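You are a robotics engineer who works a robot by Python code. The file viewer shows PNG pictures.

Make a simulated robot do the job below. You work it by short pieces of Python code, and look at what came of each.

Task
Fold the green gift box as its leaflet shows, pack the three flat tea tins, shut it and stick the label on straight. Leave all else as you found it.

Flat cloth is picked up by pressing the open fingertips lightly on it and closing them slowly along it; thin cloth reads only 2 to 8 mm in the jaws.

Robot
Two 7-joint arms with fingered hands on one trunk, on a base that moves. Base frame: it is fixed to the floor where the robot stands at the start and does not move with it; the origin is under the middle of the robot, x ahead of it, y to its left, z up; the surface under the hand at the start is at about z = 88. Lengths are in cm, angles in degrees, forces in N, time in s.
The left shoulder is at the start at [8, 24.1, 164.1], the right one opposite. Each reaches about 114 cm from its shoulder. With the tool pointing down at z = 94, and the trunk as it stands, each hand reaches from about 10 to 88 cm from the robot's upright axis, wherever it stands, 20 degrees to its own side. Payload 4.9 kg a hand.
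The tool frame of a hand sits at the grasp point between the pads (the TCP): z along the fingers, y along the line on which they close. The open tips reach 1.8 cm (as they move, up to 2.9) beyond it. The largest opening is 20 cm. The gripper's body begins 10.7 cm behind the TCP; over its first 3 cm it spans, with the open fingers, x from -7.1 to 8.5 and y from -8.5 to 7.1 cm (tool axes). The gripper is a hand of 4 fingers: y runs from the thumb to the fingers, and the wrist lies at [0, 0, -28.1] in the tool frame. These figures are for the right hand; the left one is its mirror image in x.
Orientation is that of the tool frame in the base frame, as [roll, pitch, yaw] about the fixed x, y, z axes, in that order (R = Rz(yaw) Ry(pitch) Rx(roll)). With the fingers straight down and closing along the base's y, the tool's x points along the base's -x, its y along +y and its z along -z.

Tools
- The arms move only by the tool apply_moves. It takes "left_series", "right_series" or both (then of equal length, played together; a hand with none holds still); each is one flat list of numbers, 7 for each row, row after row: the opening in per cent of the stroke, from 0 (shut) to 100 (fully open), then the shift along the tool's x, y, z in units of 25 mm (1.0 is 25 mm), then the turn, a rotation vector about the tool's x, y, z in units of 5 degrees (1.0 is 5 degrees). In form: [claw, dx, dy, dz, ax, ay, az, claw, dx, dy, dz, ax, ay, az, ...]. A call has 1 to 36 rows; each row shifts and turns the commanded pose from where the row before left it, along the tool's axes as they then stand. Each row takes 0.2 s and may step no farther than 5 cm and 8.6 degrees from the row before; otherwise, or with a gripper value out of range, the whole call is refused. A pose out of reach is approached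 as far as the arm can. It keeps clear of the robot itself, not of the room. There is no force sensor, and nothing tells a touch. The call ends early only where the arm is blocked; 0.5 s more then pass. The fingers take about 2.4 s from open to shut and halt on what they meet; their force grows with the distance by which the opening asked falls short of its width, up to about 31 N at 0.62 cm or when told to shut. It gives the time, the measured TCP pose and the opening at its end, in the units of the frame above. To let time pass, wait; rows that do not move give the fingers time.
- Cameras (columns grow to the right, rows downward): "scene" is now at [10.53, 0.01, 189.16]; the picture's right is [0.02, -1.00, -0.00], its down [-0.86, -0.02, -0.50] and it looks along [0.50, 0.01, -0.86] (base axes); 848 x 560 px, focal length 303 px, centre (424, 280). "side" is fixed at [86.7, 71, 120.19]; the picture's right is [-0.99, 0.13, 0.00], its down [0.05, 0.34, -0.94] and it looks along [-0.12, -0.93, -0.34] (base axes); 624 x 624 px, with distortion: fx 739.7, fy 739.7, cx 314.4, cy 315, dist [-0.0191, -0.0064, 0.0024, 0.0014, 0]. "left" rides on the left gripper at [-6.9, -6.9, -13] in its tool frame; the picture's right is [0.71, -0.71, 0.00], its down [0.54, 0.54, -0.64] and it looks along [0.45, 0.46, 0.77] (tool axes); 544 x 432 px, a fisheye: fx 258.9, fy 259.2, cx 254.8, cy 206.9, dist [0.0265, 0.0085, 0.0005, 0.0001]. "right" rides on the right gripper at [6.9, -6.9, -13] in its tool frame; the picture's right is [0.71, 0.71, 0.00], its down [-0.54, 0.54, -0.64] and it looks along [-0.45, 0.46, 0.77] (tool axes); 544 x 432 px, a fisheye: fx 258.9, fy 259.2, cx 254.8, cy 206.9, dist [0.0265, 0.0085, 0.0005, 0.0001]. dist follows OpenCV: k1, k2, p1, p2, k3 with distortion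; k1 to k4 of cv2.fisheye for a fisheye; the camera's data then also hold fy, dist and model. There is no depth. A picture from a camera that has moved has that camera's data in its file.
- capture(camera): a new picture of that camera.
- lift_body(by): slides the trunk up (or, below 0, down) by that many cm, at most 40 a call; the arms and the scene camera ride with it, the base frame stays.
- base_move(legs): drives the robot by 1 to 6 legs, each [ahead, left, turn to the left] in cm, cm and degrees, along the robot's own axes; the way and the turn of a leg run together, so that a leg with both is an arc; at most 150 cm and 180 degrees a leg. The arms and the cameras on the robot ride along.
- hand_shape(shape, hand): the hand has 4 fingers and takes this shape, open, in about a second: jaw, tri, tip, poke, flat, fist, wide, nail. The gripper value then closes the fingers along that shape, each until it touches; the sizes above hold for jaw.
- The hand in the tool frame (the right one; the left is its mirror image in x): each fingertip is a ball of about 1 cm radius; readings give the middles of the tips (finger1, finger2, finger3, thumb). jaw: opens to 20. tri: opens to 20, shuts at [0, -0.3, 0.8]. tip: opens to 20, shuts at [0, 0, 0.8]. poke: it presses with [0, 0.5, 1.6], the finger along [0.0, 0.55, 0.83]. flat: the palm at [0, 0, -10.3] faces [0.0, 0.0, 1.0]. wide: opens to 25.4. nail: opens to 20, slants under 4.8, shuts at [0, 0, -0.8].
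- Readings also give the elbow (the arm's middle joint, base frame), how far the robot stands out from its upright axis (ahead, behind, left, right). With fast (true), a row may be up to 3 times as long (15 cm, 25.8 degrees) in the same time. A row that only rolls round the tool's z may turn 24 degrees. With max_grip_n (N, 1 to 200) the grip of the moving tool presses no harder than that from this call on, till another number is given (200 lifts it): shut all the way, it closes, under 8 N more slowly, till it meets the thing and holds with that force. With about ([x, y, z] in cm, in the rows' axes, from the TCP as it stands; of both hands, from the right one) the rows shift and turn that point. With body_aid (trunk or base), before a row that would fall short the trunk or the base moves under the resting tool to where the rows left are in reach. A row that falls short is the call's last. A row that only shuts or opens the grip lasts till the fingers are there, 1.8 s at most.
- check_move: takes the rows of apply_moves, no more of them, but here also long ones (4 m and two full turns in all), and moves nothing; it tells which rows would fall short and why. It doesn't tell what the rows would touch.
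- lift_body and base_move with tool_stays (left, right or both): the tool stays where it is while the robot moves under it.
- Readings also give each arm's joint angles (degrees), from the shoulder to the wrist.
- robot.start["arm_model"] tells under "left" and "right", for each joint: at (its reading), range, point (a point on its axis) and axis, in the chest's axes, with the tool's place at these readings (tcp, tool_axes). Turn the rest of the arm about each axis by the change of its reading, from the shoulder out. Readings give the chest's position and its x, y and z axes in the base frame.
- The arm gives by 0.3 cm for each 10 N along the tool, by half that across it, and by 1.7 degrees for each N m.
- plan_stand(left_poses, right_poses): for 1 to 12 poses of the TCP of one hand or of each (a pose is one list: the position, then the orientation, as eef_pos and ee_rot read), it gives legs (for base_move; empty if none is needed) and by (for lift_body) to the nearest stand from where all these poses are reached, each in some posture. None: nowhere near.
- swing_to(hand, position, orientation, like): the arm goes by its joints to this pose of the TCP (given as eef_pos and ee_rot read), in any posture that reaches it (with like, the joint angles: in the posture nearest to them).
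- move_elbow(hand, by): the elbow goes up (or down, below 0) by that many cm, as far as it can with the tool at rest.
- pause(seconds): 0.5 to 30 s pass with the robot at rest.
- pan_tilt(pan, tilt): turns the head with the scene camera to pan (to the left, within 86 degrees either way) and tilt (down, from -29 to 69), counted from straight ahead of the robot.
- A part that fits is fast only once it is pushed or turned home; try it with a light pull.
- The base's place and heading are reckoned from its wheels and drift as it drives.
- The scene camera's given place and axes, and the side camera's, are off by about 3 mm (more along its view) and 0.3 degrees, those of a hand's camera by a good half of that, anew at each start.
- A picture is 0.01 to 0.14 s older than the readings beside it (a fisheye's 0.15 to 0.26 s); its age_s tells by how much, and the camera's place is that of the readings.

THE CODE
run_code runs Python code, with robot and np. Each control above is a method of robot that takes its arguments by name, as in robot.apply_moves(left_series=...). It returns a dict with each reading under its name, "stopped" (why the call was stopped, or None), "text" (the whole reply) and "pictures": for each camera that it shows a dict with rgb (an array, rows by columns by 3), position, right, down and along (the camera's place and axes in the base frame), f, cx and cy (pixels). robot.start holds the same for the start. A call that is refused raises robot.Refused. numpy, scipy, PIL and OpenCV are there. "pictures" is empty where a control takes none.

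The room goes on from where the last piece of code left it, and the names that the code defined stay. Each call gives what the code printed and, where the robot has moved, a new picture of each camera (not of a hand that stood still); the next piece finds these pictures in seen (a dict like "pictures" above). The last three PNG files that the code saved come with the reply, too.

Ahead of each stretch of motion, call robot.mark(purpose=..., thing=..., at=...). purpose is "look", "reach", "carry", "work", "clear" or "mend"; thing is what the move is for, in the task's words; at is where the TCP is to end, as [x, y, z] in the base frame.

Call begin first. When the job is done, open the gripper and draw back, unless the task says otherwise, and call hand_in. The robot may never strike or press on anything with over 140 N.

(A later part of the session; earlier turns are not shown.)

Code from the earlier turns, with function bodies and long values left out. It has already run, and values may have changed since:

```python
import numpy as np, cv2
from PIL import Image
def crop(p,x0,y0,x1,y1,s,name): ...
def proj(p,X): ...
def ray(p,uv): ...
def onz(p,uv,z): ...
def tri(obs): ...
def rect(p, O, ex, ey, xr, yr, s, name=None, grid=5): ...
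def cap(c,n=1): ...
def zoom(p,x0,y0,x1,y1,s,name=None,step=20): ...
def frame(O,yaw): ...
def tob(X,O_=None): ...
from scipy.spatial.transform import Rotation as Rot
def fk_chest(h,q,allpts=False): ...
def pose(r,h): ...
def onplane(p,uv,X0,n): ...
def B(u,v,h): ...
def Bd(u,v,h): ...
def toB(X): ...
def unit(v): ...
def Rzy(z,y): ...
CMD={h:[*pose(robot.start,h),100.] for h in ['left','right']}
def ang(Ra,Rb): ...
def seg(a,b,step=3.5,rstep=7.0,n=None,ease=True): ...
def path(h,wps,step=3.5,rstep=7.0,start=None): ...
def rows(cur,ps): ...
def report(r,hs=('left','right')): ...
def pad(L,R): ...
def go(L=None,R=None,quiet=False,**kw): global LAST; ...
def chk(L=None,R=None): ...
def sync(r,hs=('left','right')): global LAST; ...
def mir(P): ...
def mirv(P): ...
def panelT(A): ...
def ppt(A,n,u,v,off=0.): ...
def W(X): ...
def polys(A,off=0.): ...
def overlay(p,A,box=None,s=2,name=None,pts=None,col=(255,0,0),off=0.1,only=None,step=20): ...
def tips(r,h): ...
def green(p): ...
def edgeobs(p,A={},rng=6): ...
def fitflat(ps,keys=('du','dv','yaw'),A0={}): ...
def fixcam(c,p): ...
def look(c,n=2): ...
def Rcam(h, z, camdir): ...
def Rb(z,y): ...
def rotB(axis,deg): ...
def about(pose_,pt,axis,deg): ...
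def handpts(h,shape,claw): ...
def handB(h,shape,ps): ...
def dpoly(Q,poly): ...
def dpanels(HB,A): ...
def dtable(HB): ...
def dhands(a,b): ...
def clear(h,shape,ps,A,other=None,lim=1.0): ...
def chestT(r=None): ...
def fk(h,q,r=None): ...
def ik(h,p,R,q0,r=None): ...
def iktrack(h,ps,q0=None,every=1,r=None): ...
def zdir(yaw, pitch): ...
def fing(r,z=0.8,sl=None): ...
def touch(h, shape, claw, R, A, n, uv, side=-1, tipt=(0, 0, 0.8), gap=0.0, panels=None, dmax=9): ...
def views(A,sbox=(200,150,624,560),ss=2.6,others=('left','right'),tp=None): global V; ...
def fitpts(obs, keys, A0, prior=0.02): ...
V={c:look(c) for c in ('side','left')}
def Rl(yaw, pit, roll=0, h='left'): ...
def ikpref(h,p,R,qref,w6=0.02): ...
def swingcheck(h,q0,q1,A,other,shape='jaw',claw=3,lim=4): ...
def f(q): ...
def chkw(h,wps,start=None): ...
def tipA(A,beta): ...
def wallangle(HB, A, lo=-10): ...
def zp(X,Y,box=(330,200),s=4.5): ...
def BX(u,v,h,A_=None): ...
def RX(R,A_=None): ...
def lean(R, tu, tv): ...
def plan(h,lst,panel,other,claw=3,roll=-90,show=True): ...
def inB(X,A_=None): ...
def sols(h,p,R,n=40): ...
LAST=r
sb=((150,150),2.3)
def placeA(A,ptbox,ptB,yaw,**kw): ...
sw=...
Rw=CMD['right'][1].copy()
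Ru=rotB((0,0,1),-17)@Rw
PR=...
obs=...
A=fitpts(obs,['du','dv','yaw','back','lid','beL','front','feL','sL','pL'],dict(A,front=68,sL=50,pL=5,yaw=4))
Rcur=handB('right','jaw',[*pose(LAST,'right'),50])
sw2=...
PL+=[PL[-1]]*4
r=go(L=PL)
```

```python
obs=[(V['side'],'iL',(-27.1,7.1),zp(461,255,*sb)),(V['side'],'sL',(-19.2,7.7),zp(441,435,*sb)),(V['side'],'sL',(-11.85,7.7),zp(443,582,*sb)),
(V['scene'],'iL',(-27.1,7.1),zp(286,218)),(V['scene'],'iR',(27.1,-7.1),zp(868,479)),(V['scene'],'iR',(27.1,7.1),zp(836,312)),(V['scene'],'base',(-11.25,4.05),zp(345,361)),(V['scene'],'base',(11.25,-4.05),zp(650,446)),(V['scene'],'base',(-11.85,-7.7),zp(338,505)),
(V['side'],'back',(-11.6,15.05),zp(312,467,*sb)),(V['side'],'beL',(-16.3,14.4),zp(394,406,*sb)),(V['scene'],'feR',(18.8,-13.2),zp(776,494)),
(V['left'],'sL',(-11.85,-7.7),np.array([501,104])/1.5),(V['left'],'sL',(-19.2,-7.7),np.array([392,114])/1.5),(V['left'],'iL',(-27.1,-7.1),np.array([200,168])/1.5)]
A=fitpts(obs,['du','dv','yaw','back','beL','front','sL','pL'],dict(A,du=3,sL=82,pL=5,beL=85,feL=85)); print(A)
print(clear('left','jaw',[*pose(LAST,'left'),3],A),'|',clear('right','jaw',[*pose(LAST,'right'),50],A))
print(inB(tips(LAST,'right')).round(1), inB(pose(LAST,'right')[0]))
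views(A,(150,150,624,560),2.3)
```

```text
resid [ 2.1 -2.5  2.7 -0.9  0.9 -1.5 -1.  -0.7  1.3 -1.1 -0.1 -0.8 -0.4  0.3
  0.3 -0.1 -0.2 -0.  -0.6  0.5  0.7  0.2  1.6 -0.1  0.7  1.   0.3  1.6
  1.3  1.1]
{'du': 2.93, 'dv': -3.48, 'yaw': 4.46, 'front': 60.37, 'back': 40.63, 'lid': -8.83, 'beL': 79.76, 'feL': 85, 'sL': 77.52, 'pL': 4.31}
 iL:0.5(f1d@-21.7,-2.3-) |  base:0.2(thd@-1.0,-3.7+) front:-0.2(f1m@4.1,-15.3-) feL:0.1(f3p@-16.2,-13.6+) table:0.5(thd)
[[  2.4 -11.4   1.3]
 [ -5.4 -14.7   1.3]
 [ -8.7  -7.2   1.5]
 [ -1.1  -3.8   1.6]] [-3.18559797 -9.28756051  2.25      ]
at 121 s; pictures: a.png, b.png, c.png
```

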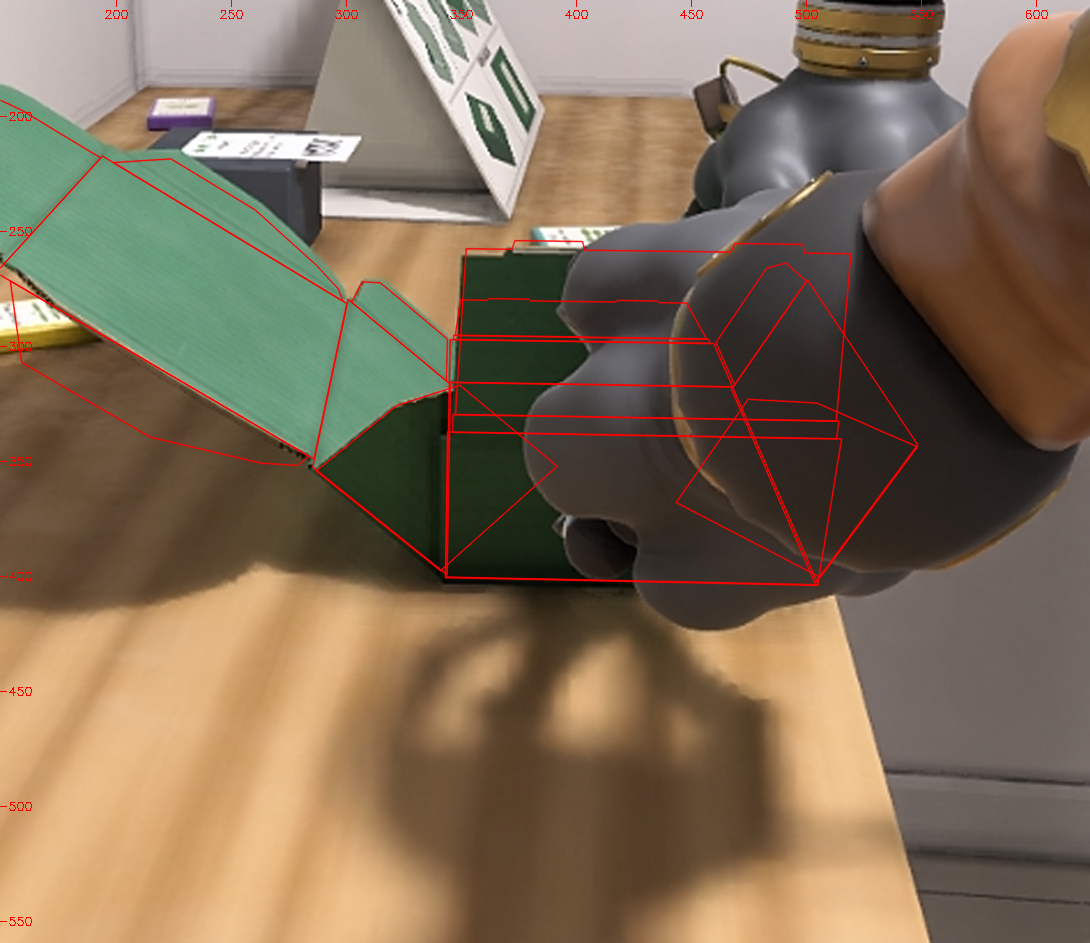

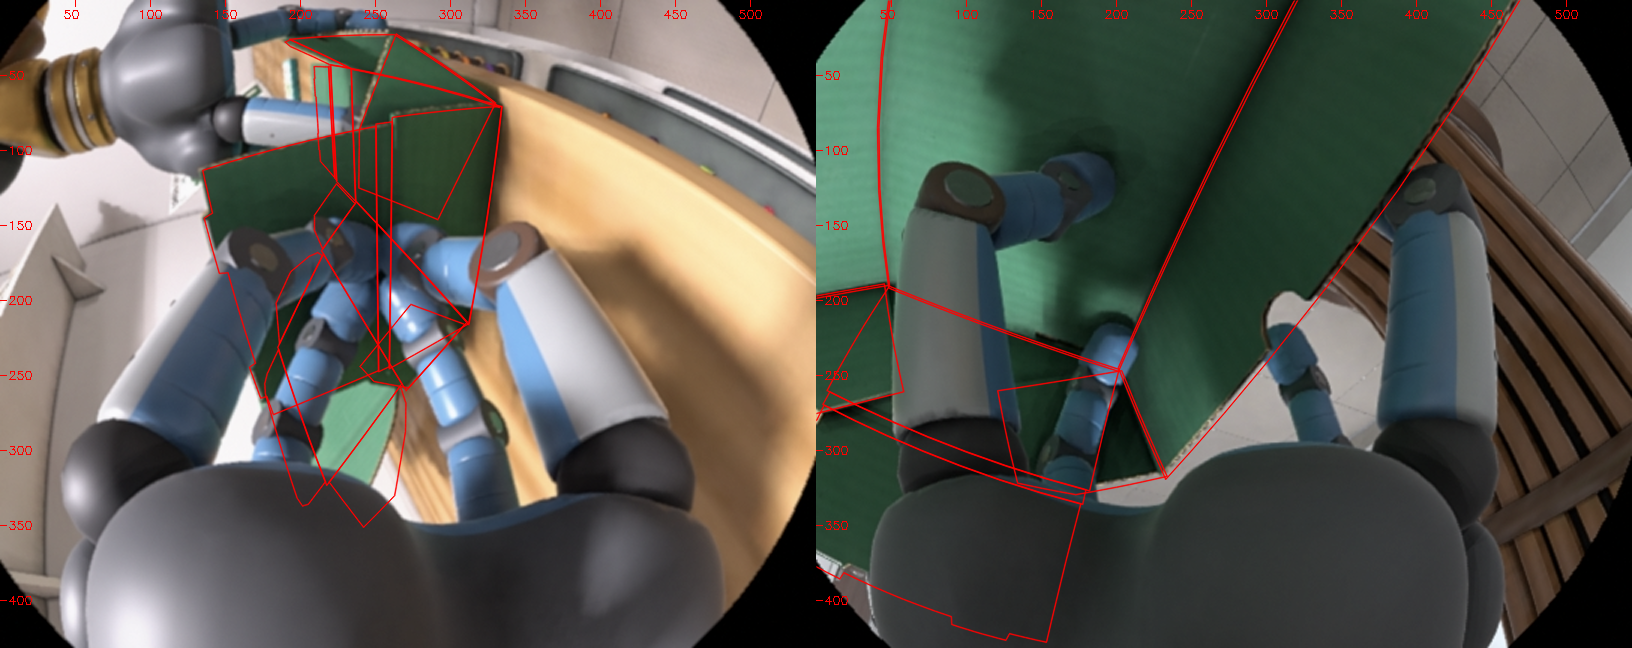

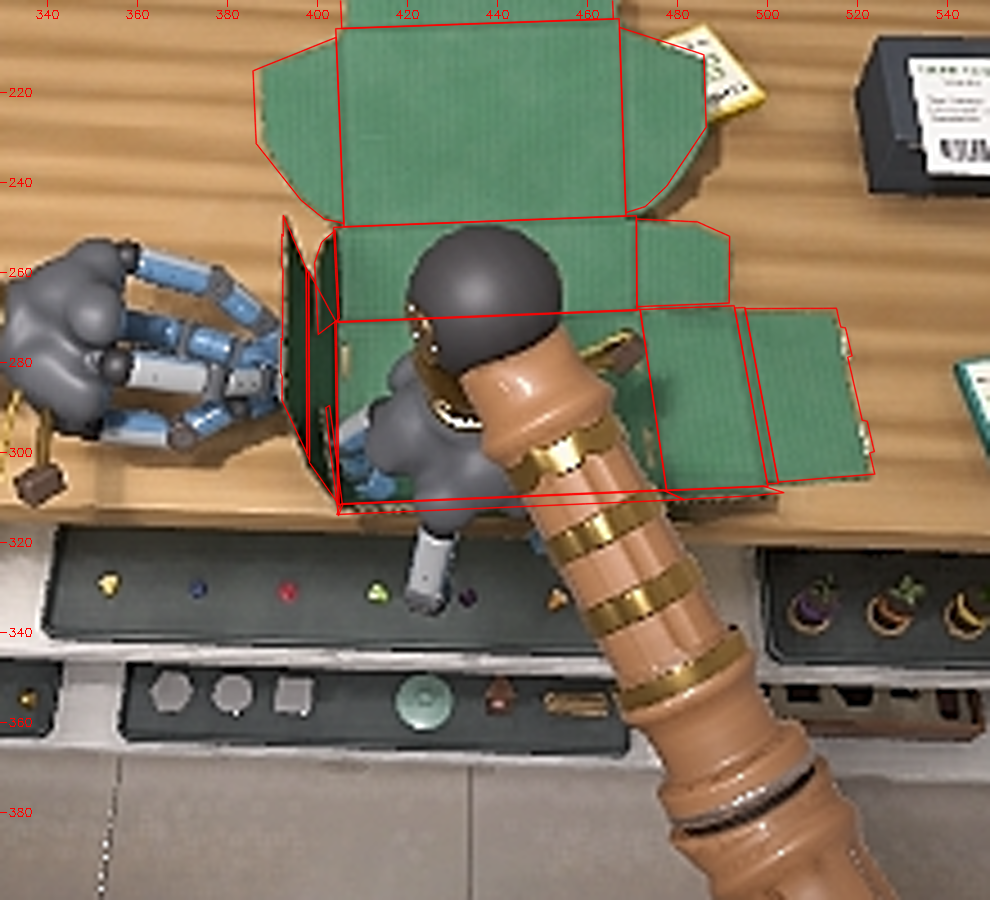

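```python
s=look('side',3); sc=look('scene',3)
zoom(s,0,150,260,370,4,'a.png')
zoom(sc,140,165,330,215,6,'b.png')
zoom(sc,560,165,740,225,6,'c.png')
for px in [(0,343),(100,267),(205,188)]: print(px,toB(onz(s,np.array(px,float),88)).round(1))
```

```text
(0, 343) [ 0.7 44.   0. ]
(100, 267) [32.1 44.8  0. ]
(205, 188) [100.3  46.3   0. ]
at 121 s; pictures: a.png, b.png, c.png
```

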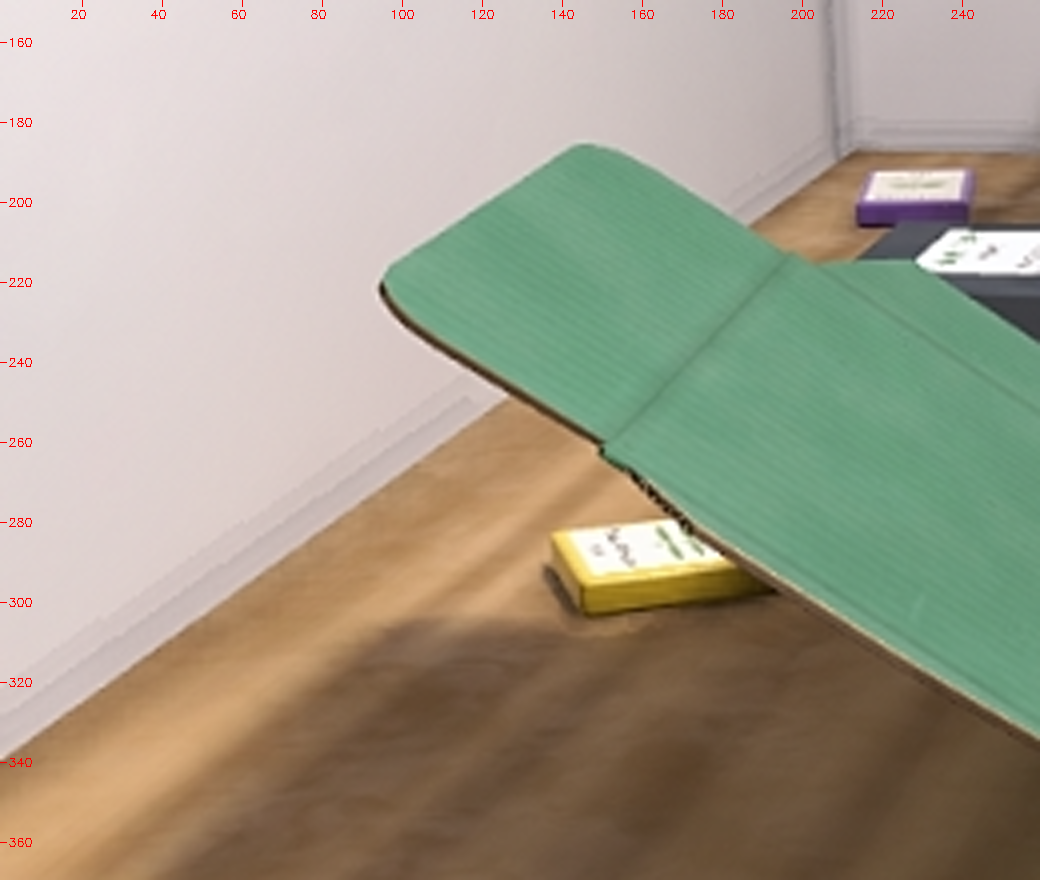

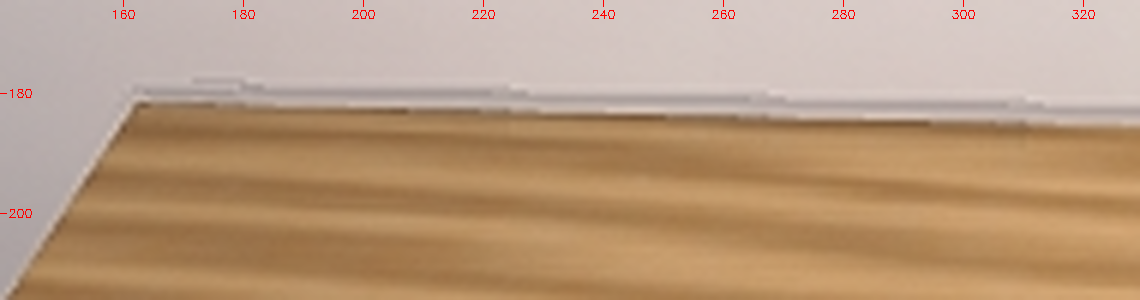

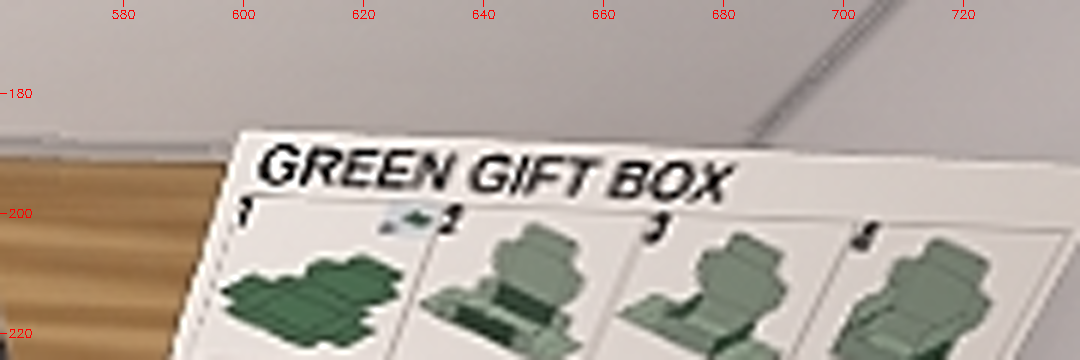

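```python
print(LAST['robot x, y, heading'])
x0=np.array(LAST['robot x, y, heading'],float)
robot.mark(purpose='carry',thing='gift box, to prop its lid against the wall',at=list(B(-19.5,2,2.5)))
r=go(R=path('right',[(B(0.45,-13.1,2.55),None,50,dict(n=1))]))
r=robot.base_move(legs=[[15,20,0]])
print(r['stopped'],r['robot x, y, heading'],r['time_s'])
def ride(x0,x1,hs=('left','right')):
    M=Rot.from_euler('z',x1[2]-x0[2],degrees=True).as_matrix()
    for h in hs:
        CMD[h][0]=np.r_[x1[:2],0]+M@(CMD[h][0]-np.r_[x0[:2],0]); CMD[h][1]=M@CMD[h][1]
x1=np.array(r['robot x, y, heading'],float); ride(x0,x1); LAST=r; report(r)
d=toB(np.r_[x1[:2],88])-toB(np.r_[x0[:2],88]); print(d, toB(np.r_[x1[:2],88]))
A['du']+=d[0]; A['dv']+=d[1]
def views(A,sbox=(0,150,624,560),ss=1.8,others=('left','right'),tp=None,cb=None):
    global V,CB
    V={c:look(c) for c in ('side','scene','left','right')}
    overlay(V['side'],A,sbox,ss,'a.png',tp,step=50)
    Image.fromarray(np.hstack([overlay(V[c],A,None,1.5,step=50) for c in others])).save('b.png')
    c=proj(V['scene'],BX(0,4,5,A))[0] if cb is None else cb
    x0=int(round(c[0]/10)*10)-110; y0=max(0,int(round(c[1]/10)*10)-100); CB=((x0,y0),4.5)
    overlay(V['scene'],A,(x0,y0,x0+220,y0+180),4.5,'c.png'); print('scene crop',CB)
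views(A)
```

```text
[10.15, 15.63, -13.5]
right tcp [  0.57 -12.81   3.32] err [0.12 0.29 0.77] rot err 1.6 gap 9.9 jaw q [4.6, 2.4, -34.4, 109.2, 1.4, -109.3, -131.6]
t 121.3 stopped None chest [10.49, 15.78, 153.05]
None [29.21, 31.54, -13.5] 130.4
left tcp [-33.83   8.49   9.1 ] err [0.06 0.26 0.22] rot err 1.1 gap 0.66 jaw q [59.3, 72.7, -134.4, 92.5, -7.7, 34.8, 96.7]
right tcp [-19.73   1.74   3.3 ] err [0.02 0.41 0.75] rot err 1.9 gap 9.91 jaw q [4.7, 2.3, -34.4, 109.3, 1.4, -109.3, -131.6]
t 130.4 stopped None chest [29.91, 32.07, 153.02]
[-20.2057321   14.42706105   0.        ] [-20.21190404 -47.38269203   0.        ]
scene crop ((330, 170), 4.5)
at 130 s; pictures: scene, right, left, side, a.png, b.png, c.png
```

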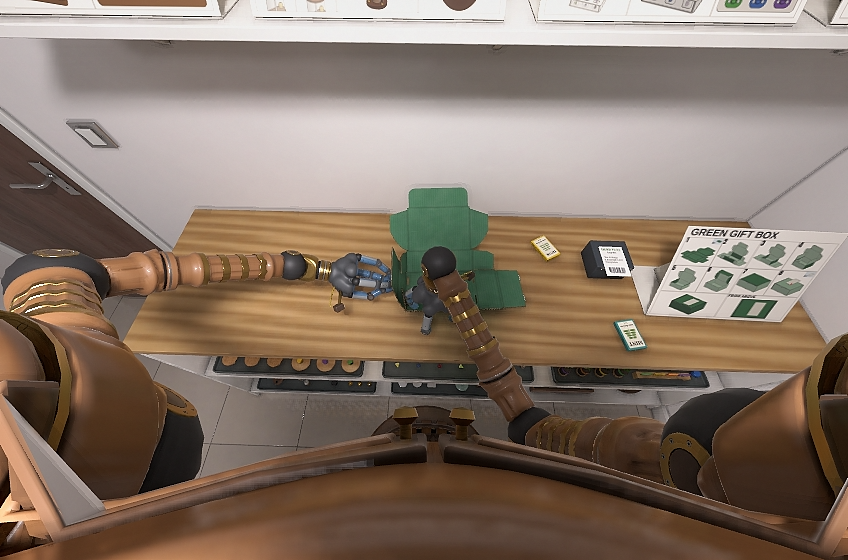

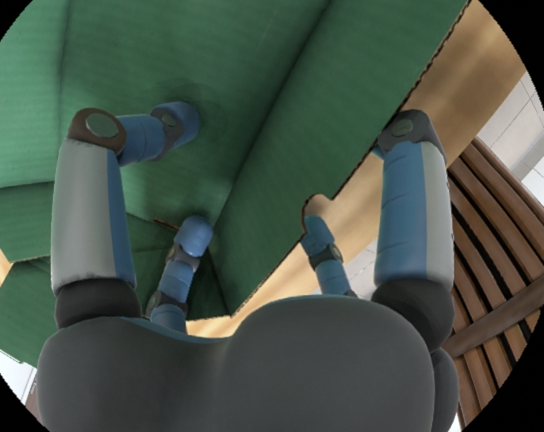

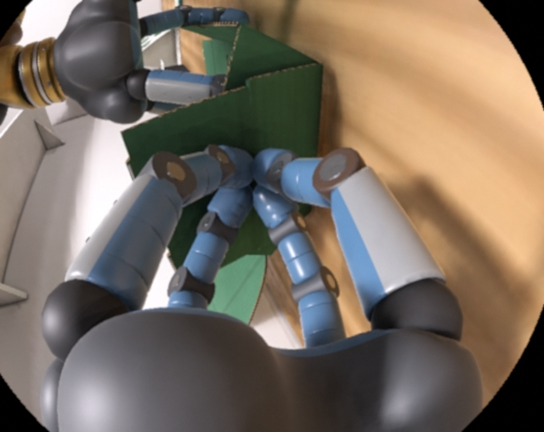

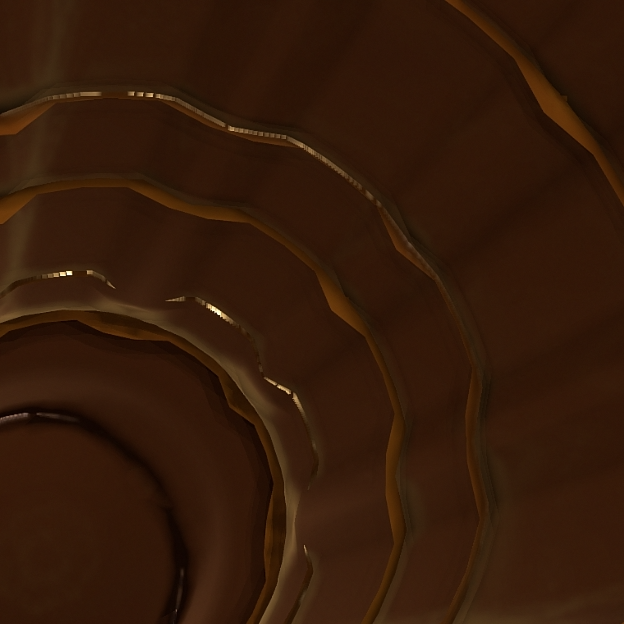

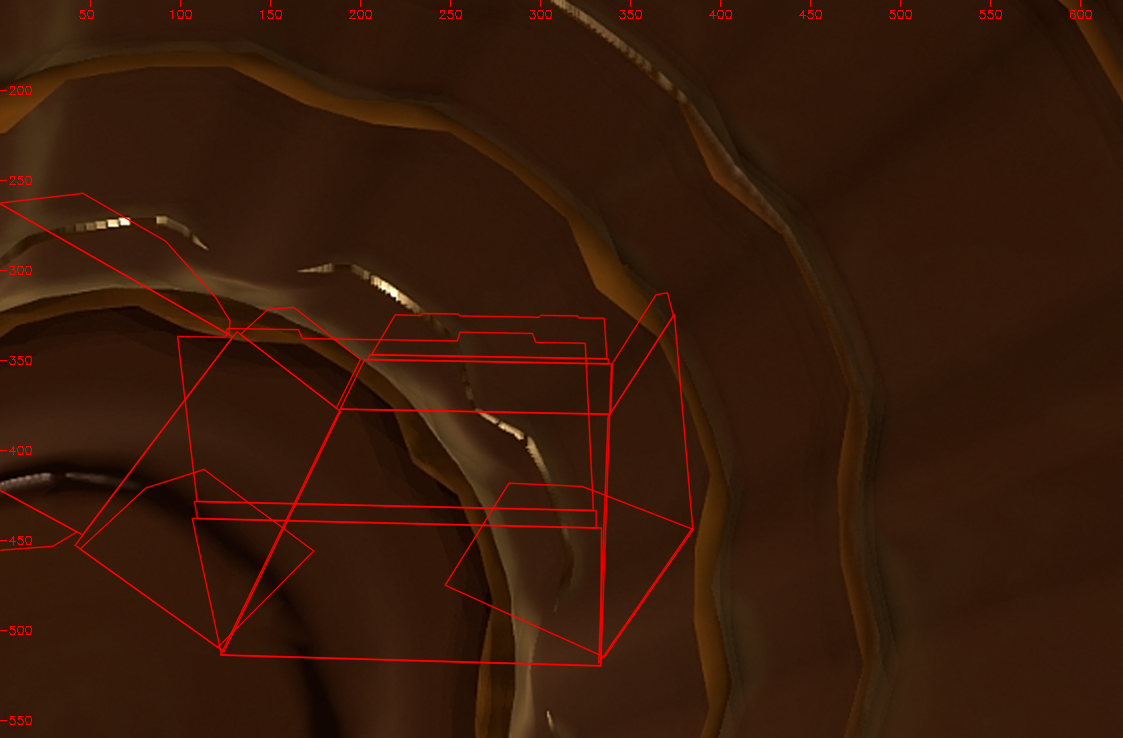

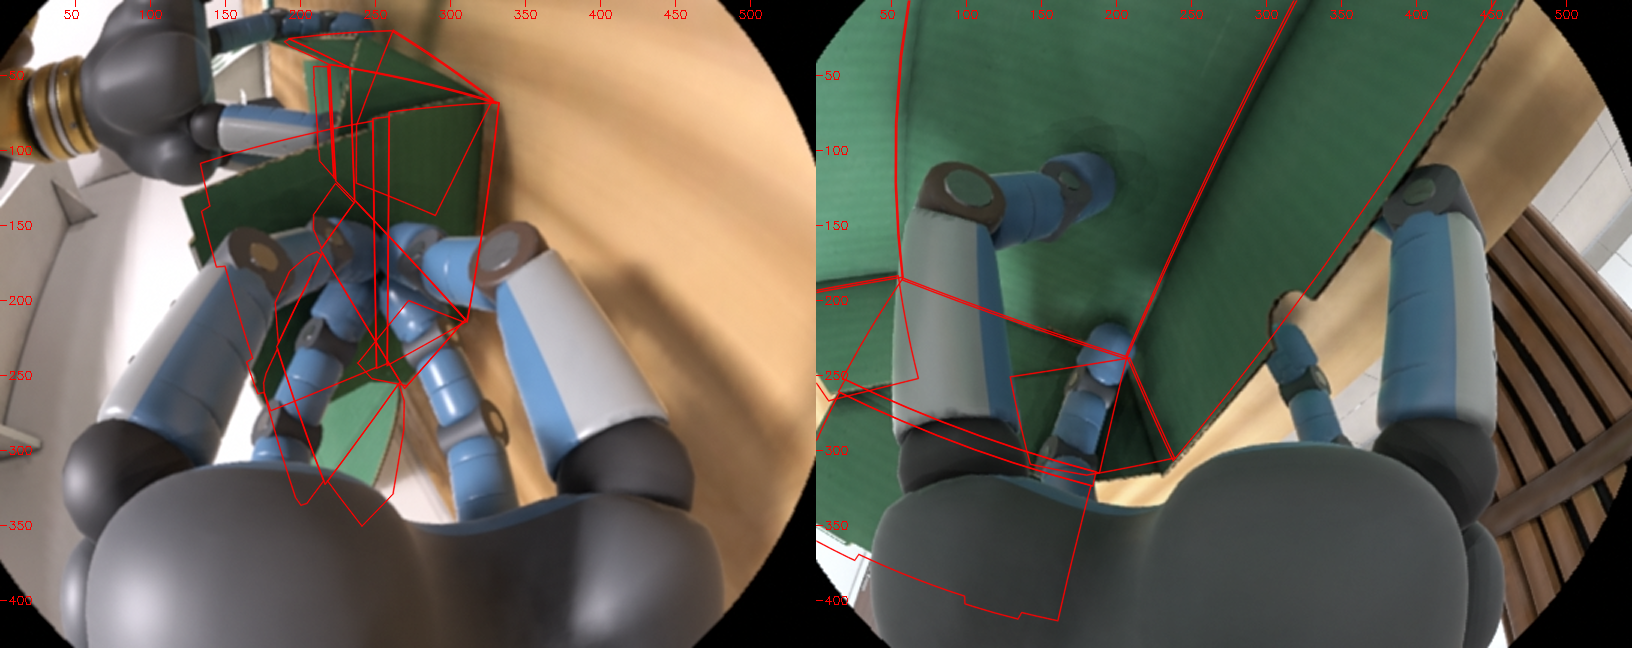

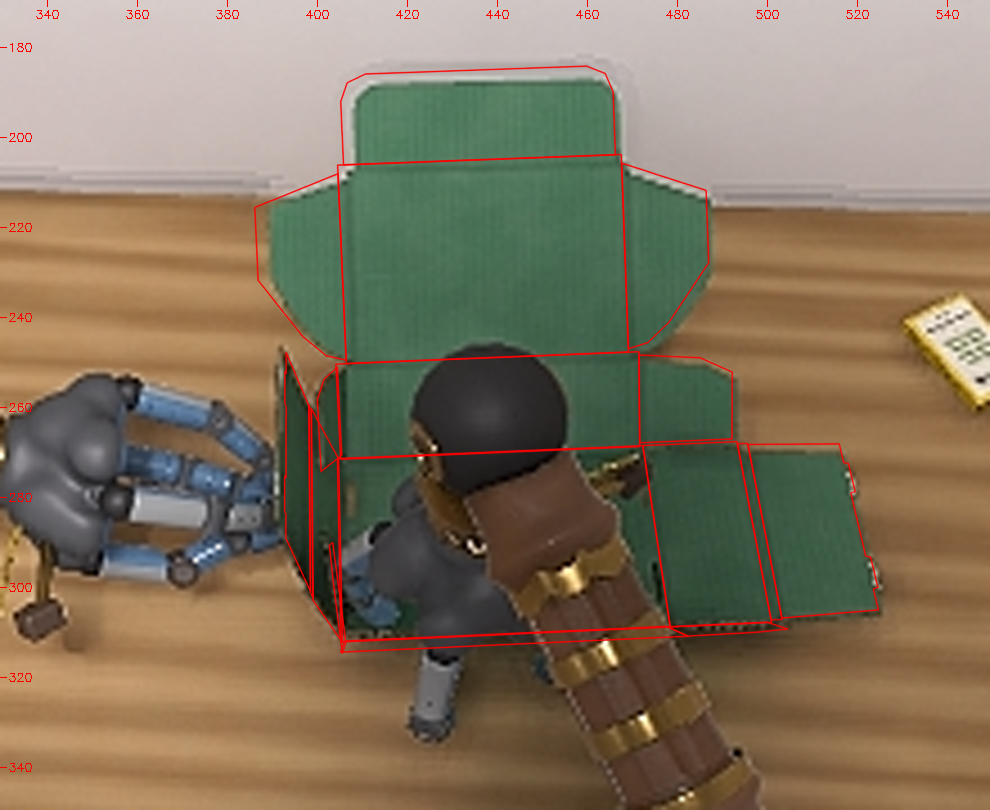

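```python
sync(LAST,['right'])
A['du']+=0.5; A['dv']-=0.2; A['yaw']=4.0
def Rphi(phi,h='right',A_=None):
    # vertical hand; finger 3 points at angle phi (from +u, anticlockwise) in the box frame
    a=np.radians(phi); f3=np.array([np.cos(a),np.sin(a),0]); x=-f3 if h=='right' else f3
    z=np.array([0,0,-1.]); y=np.cross(z,x); return RX(Rb(z,y),A_)
print(ang(Rphi(159),CMD['right'][1]), inB(CMD['right'][0]).round(1))
for ph,v in ((135,-8.5),(135,-7.5),(135,-6),(135,-5),(135,-4.6),(118,-6.1),(110,-6.8),(104,-7.3),(101,-7.7)):
    ps=[BX(4.5,v,2.4),Rphi(ph),50]; HB=handB('right','jaw',ps)
    fr=next((f for f in range(50,100) if dpanels(HB,dict(A,front=f))['front'][0]>-0.1),None); print(ph,v,fr,clear('right','jaw',ps,dict(A,front=fr or 90)))
PL=path('left',[(BX(-21,-1.2,8),RX(Rl(90,22,-90)),3,dict(n=2)),(BX(-26.5,-1,6.3),RX(Rl(88,18,-90)),3,dict(n=3))])
PR=path('right',[(None,None,50,dict(n=3)),(BX(0.5,-8.8,3.0),Rphi(143),50,dict(n=3)),(BX(4.5,-7.8,2.45),Rphi(135),50,dict(n=2))])
for w in PR: print(clear('right','jaw',w,dict(A,sL=40,feL=62)))
for w in PL: print(clear('left','jaw',w,dict(A,sL=38,pL=0,feL=62),None,3))
```

```text
1.7475186921754122 [-3.6 -8.8  3.3]
135 -8.5 50  base:0.3(f3d@0.3,-4.3+) front:0.4(f1m@9.9,-15.9-) table:0.5(f1d)
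135 -7.5 55  base:0.3(f3d@0.3,-3.3+) front:-0.1(f1m@9.9,-15.2-) feR:0.9(f1m@9.9,-15.2-) table:0.5(f1d)
135 -6 68  base:0.3(f3d@0.3,-1.8+) front:-0.1(f1m@10.0,-15.2-) feR:0.7(f1m@10.0,-15.2-) table:0.5(f1d)
135 -5 76  base:0.3(f3d@0.3,-0.8+) front:-0.1(f1d@8.7,-9.5-) feR:0.7(f1p@10.2,-15.6-) table:0.5(f1d)
135 -4.6 90  base:0.3(f3d@0.3,-0.4+) front:-0.1(f1d@8.7,-9.2-) table:0.5(f1d)
118 -6.1 87  base:0.3(f3d@1.7,-0.8+) front:-0.1(f2d@-0.8,-9.2-) table:0.5(f1d)
110 -6.8 89  base:0.3(f3d@2.4,-1.2+) front:-0.1(f2d@-1.1,-9.2-) table:0.5(f1d)
104 -7.3 93  base:0.3(f3d@3.0,-1.5+) front:-0.1(f2d@-1.3,-9.1-) feR:0.7(thp@12.3,-15.2+) sR:0.9(thd@10.3,-5.8+) table:0.5(f1d)
101 -7.7 90  base:0.3(f3d@3.4,-1.8+) front:-0.1(f2d@-1.4,-9.2-) feR:0.1(thd@11.2,-10.7+) sR:0.9(thd@10.4,-6.6+) table:0.5(f1d)
 front:-0.8(f1m@3.6,-15.1-)
 front:-0.8(f1m@3.6,-15.1-)
 front:-0.8(f1m@3.6,-15.1-)
 front:-0.2(f1m@4.6,-15.4-)
 base:1.0(thd@2.3,-3.7+) front:0.4(f1m@5.6,-15.6-)
 base:0.9(f3d@-4.3,-5.2+) front:0.9(f1m@6.6,-15.9-)
 base:0.6(f3d@-2.0,-4.4+) front:0.9(f1m@8.3,-15.6-) table:0.8(f1d)
 base:0.3(f3d@0.3,-3.6+) front:0.8(f1m@9.9,-15.3-) table:0.6(f1d)
 feL:2.9(f1d@-22.7,-12.7-) sL:1.6(thd@-21.7,-2.2+) pL:1.0(thd@-21.7,-2.2+) iL:-1.0(f3d@-22.7,0.5+)
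 sL:2.5(f3d@-22.9,-0.3-) pL:1.7(f3d@-22.9,-0.3-) iL:-1.1(f3d@-22.9,-0.3-)
 iL:-1.1(f2d@-24.5,-0.2+)
 iL:-0.2(f1d@-27.1,-2.8-)
 iL:1.5(f1d@-28.2,-2.7-)
at 130 s; pictures: none, as the robot has not moved
```

```python
robot.mark(purpose='reach',thing='front wall of the gift box',at=list(PR[-1][0]))
r=go(L=PL,R=PR)
r=robot.lift_body(by=-15,tool_stays='both'); print(r['stopped']); sync(r); report(r)
views(dict(A,sL=40,pL=0,feL=62,beL=62))
```

```text
left tcp [-43.19   8.1    6.62] err [-0.05  0.2   0.32] rot err 0.9 gap 0.65 jaw q [64.9, 68.4, -134.7, 79.1, -6.9, 52.4, 90.8]
right tcp [-11.74   3.09   2.65] err [ 0.01 -0.19  0.2 ] rot err 0.2 gap 9.91 jaw q [9.5, 0.3, -28.4, 110.0, 0.3, -110.1, -118.9]
t 132.6 stopped None chest [29.75, 31.93, 153.03]
None
left tcp [-43.     8.23   6.58] err [0. 0. 0.] rot err 0.0 gap 0.65 jaw q [66.2, 71.5, -134.1, 84.0, -6.8, 50.7, 92.7]
right tcp [-11.73   3.11   2.67] err [0. 0. 0.] rot err 0.0 gap 9.86 jaw q [8.3, 1.6, -27.7, 113.2, 0.9, -114.5, -118.2]
t 133.7 stopped None chest [29.71, 31.87, 150.0]
scene crop ((330, 170), 4.5)
at 134 s; pictures: scene, right, left, side, a.png, b.png, c.png
```

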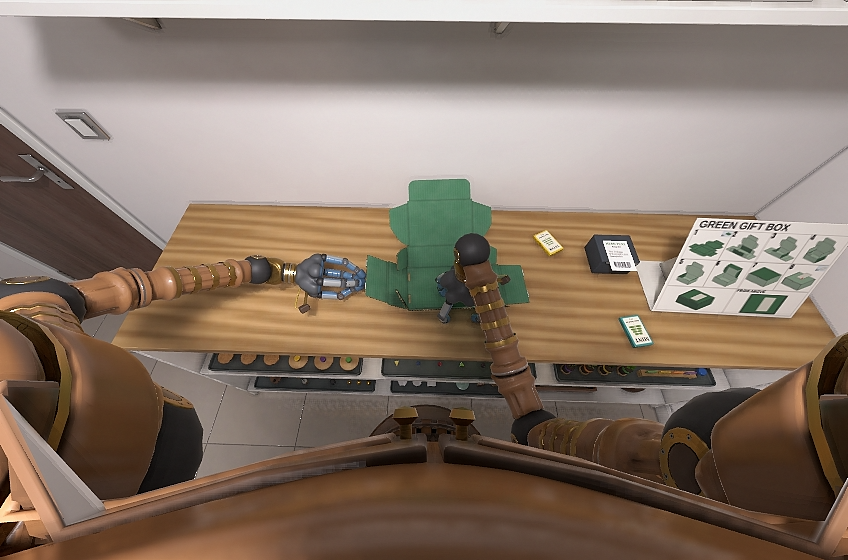

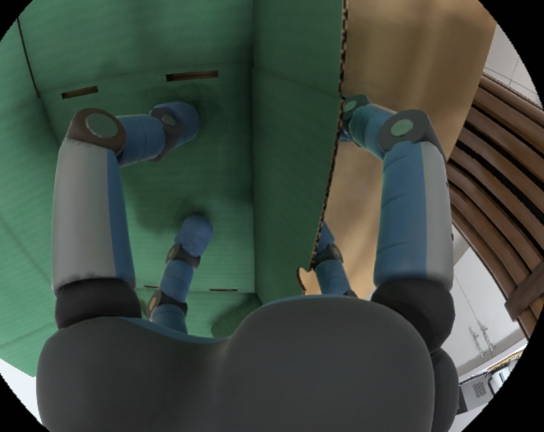

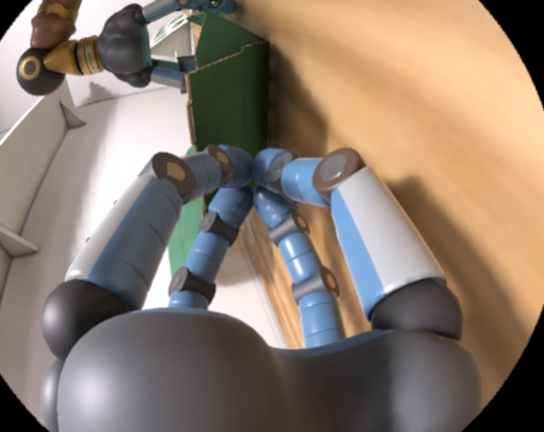

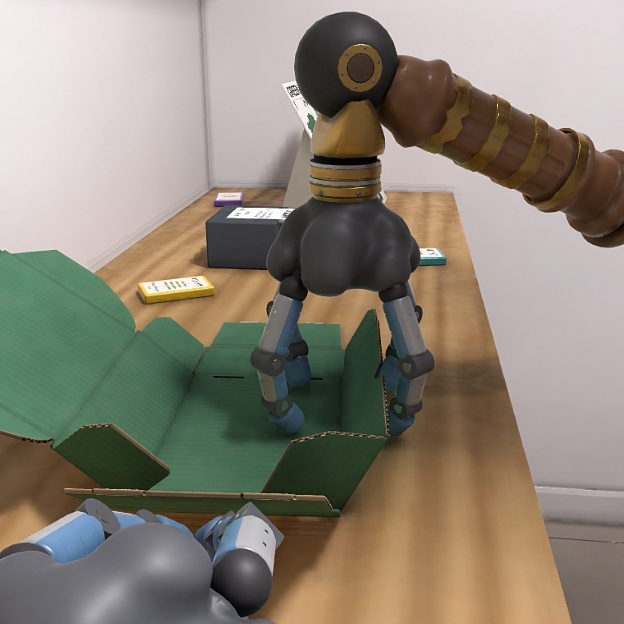

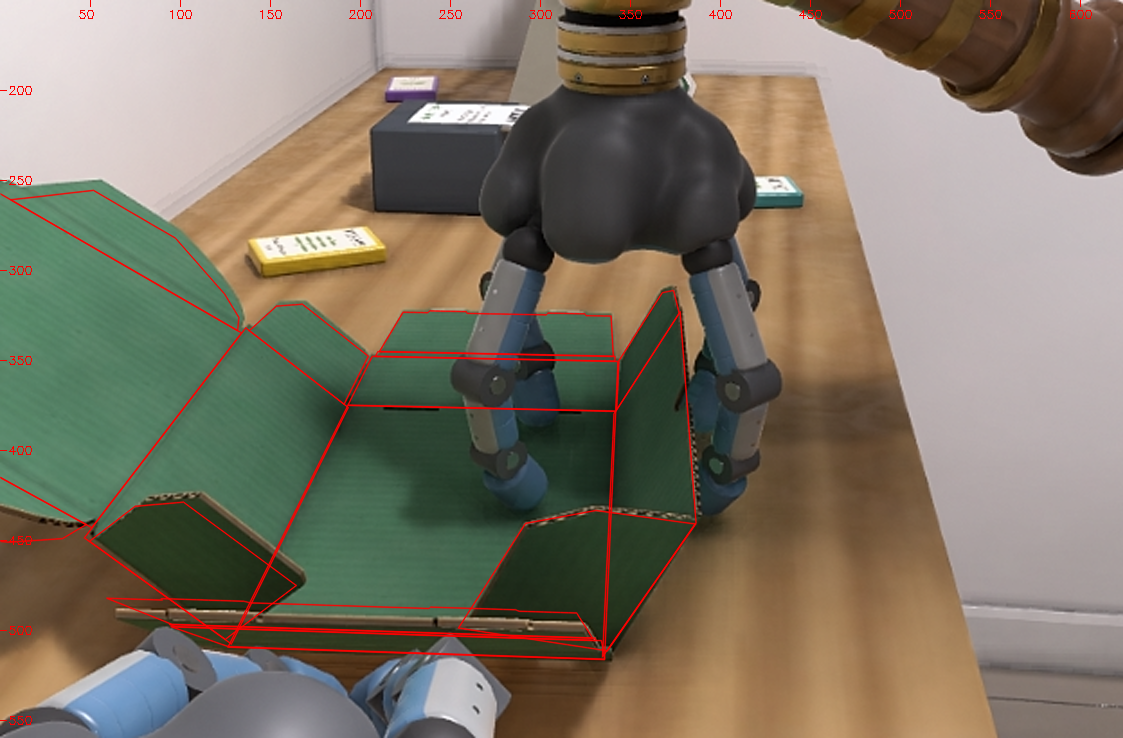

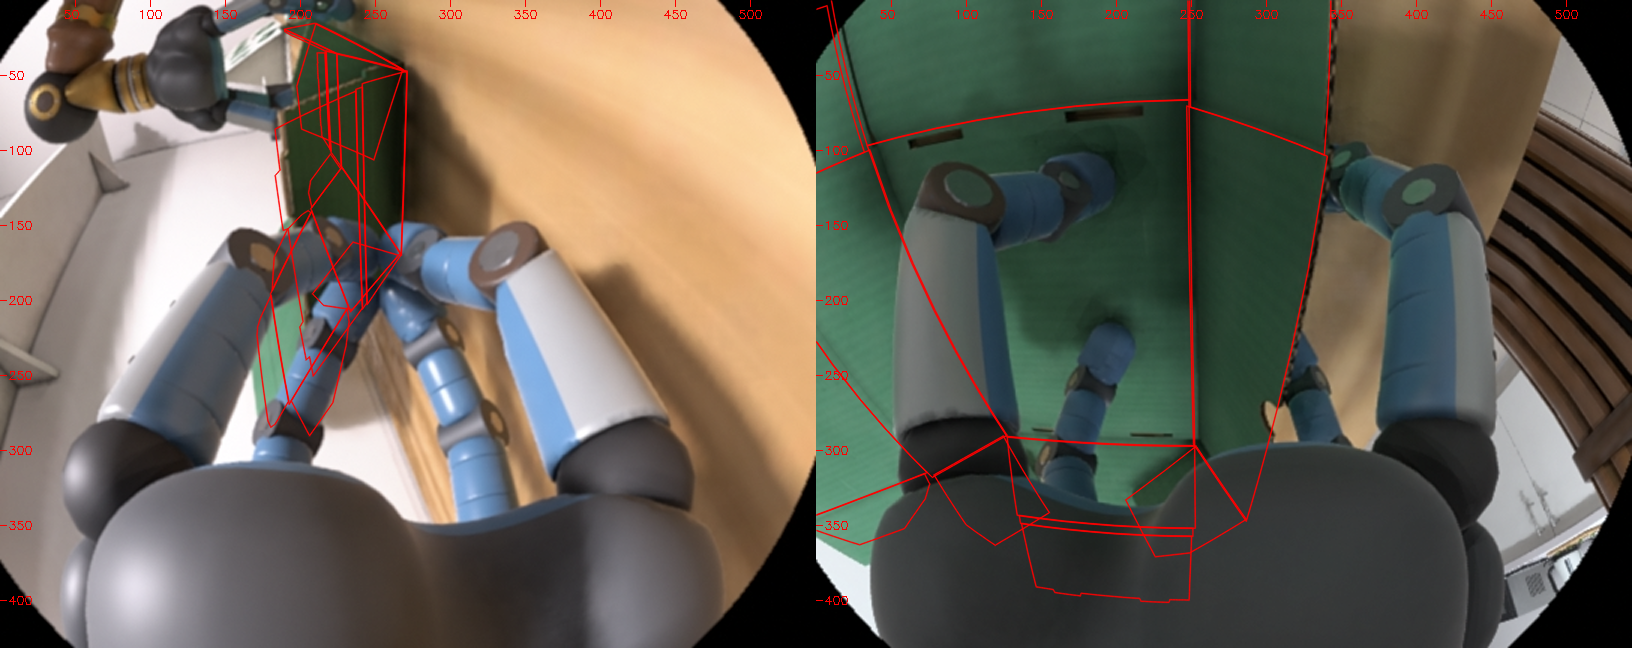

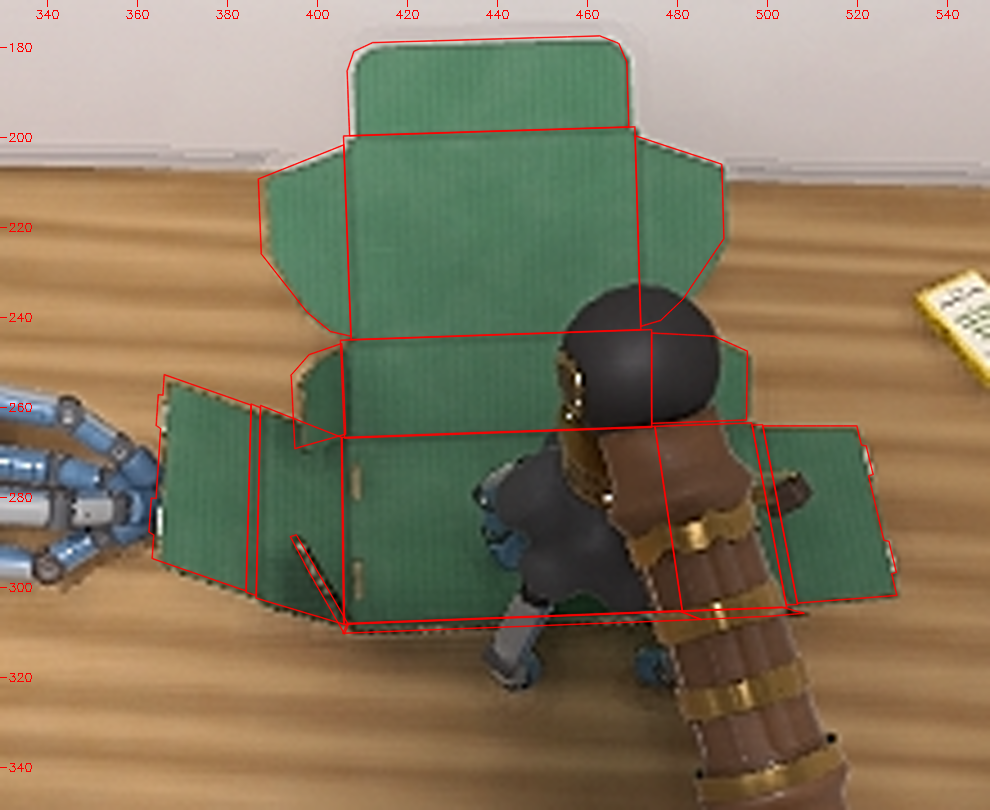

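```python
A.update(sL=38,pL=0,feL=62,beL=63,front=60)
pR=toB(CMD['right'][0]); pL=toB(CMD['left'][0])
Rd=rotB((0,0,1),-3)@CMD['right'][1]
PR=path('right',[(B(pR[0],pR[1]+7,2.35),Rd,50,dict(n=6))])
PL=path('left',[(B(pL[0],pL[1]+6,pL[2]),None,3,dict(n=6))])
robot.mark(purpose='carry',thing='gift box, to prop its lid against the wall',at=list(B(-12,31,2.3)))
r=go(L=PL,R=PR)
A['dv']+=5; A['yaw']=1
views(A)
```

```text
left tcp [-43.2   14.26   6.55] err [-0.2   0.03 -0.03] rot err 0.1 gap 0.65 jaw q [59.6, 70.1, -130.5, 74.1, -5.2, 55.3, 94.5]
right tcp [-11.83  10.11   2.25] err [-0.1  0.  -0.1] rot err 0.3 gap 9.91 jaw q [7.2, 10.5, -26.9, 103.1, 5.0, -112.4, -113.9]
t 135.5 stopped None chest [29.79, 31.84, 149.91]
scene crop ((330, 150), 4.5)
at 136 s; pictures: scene, right, left, side, a.png, b.png, c.png
```

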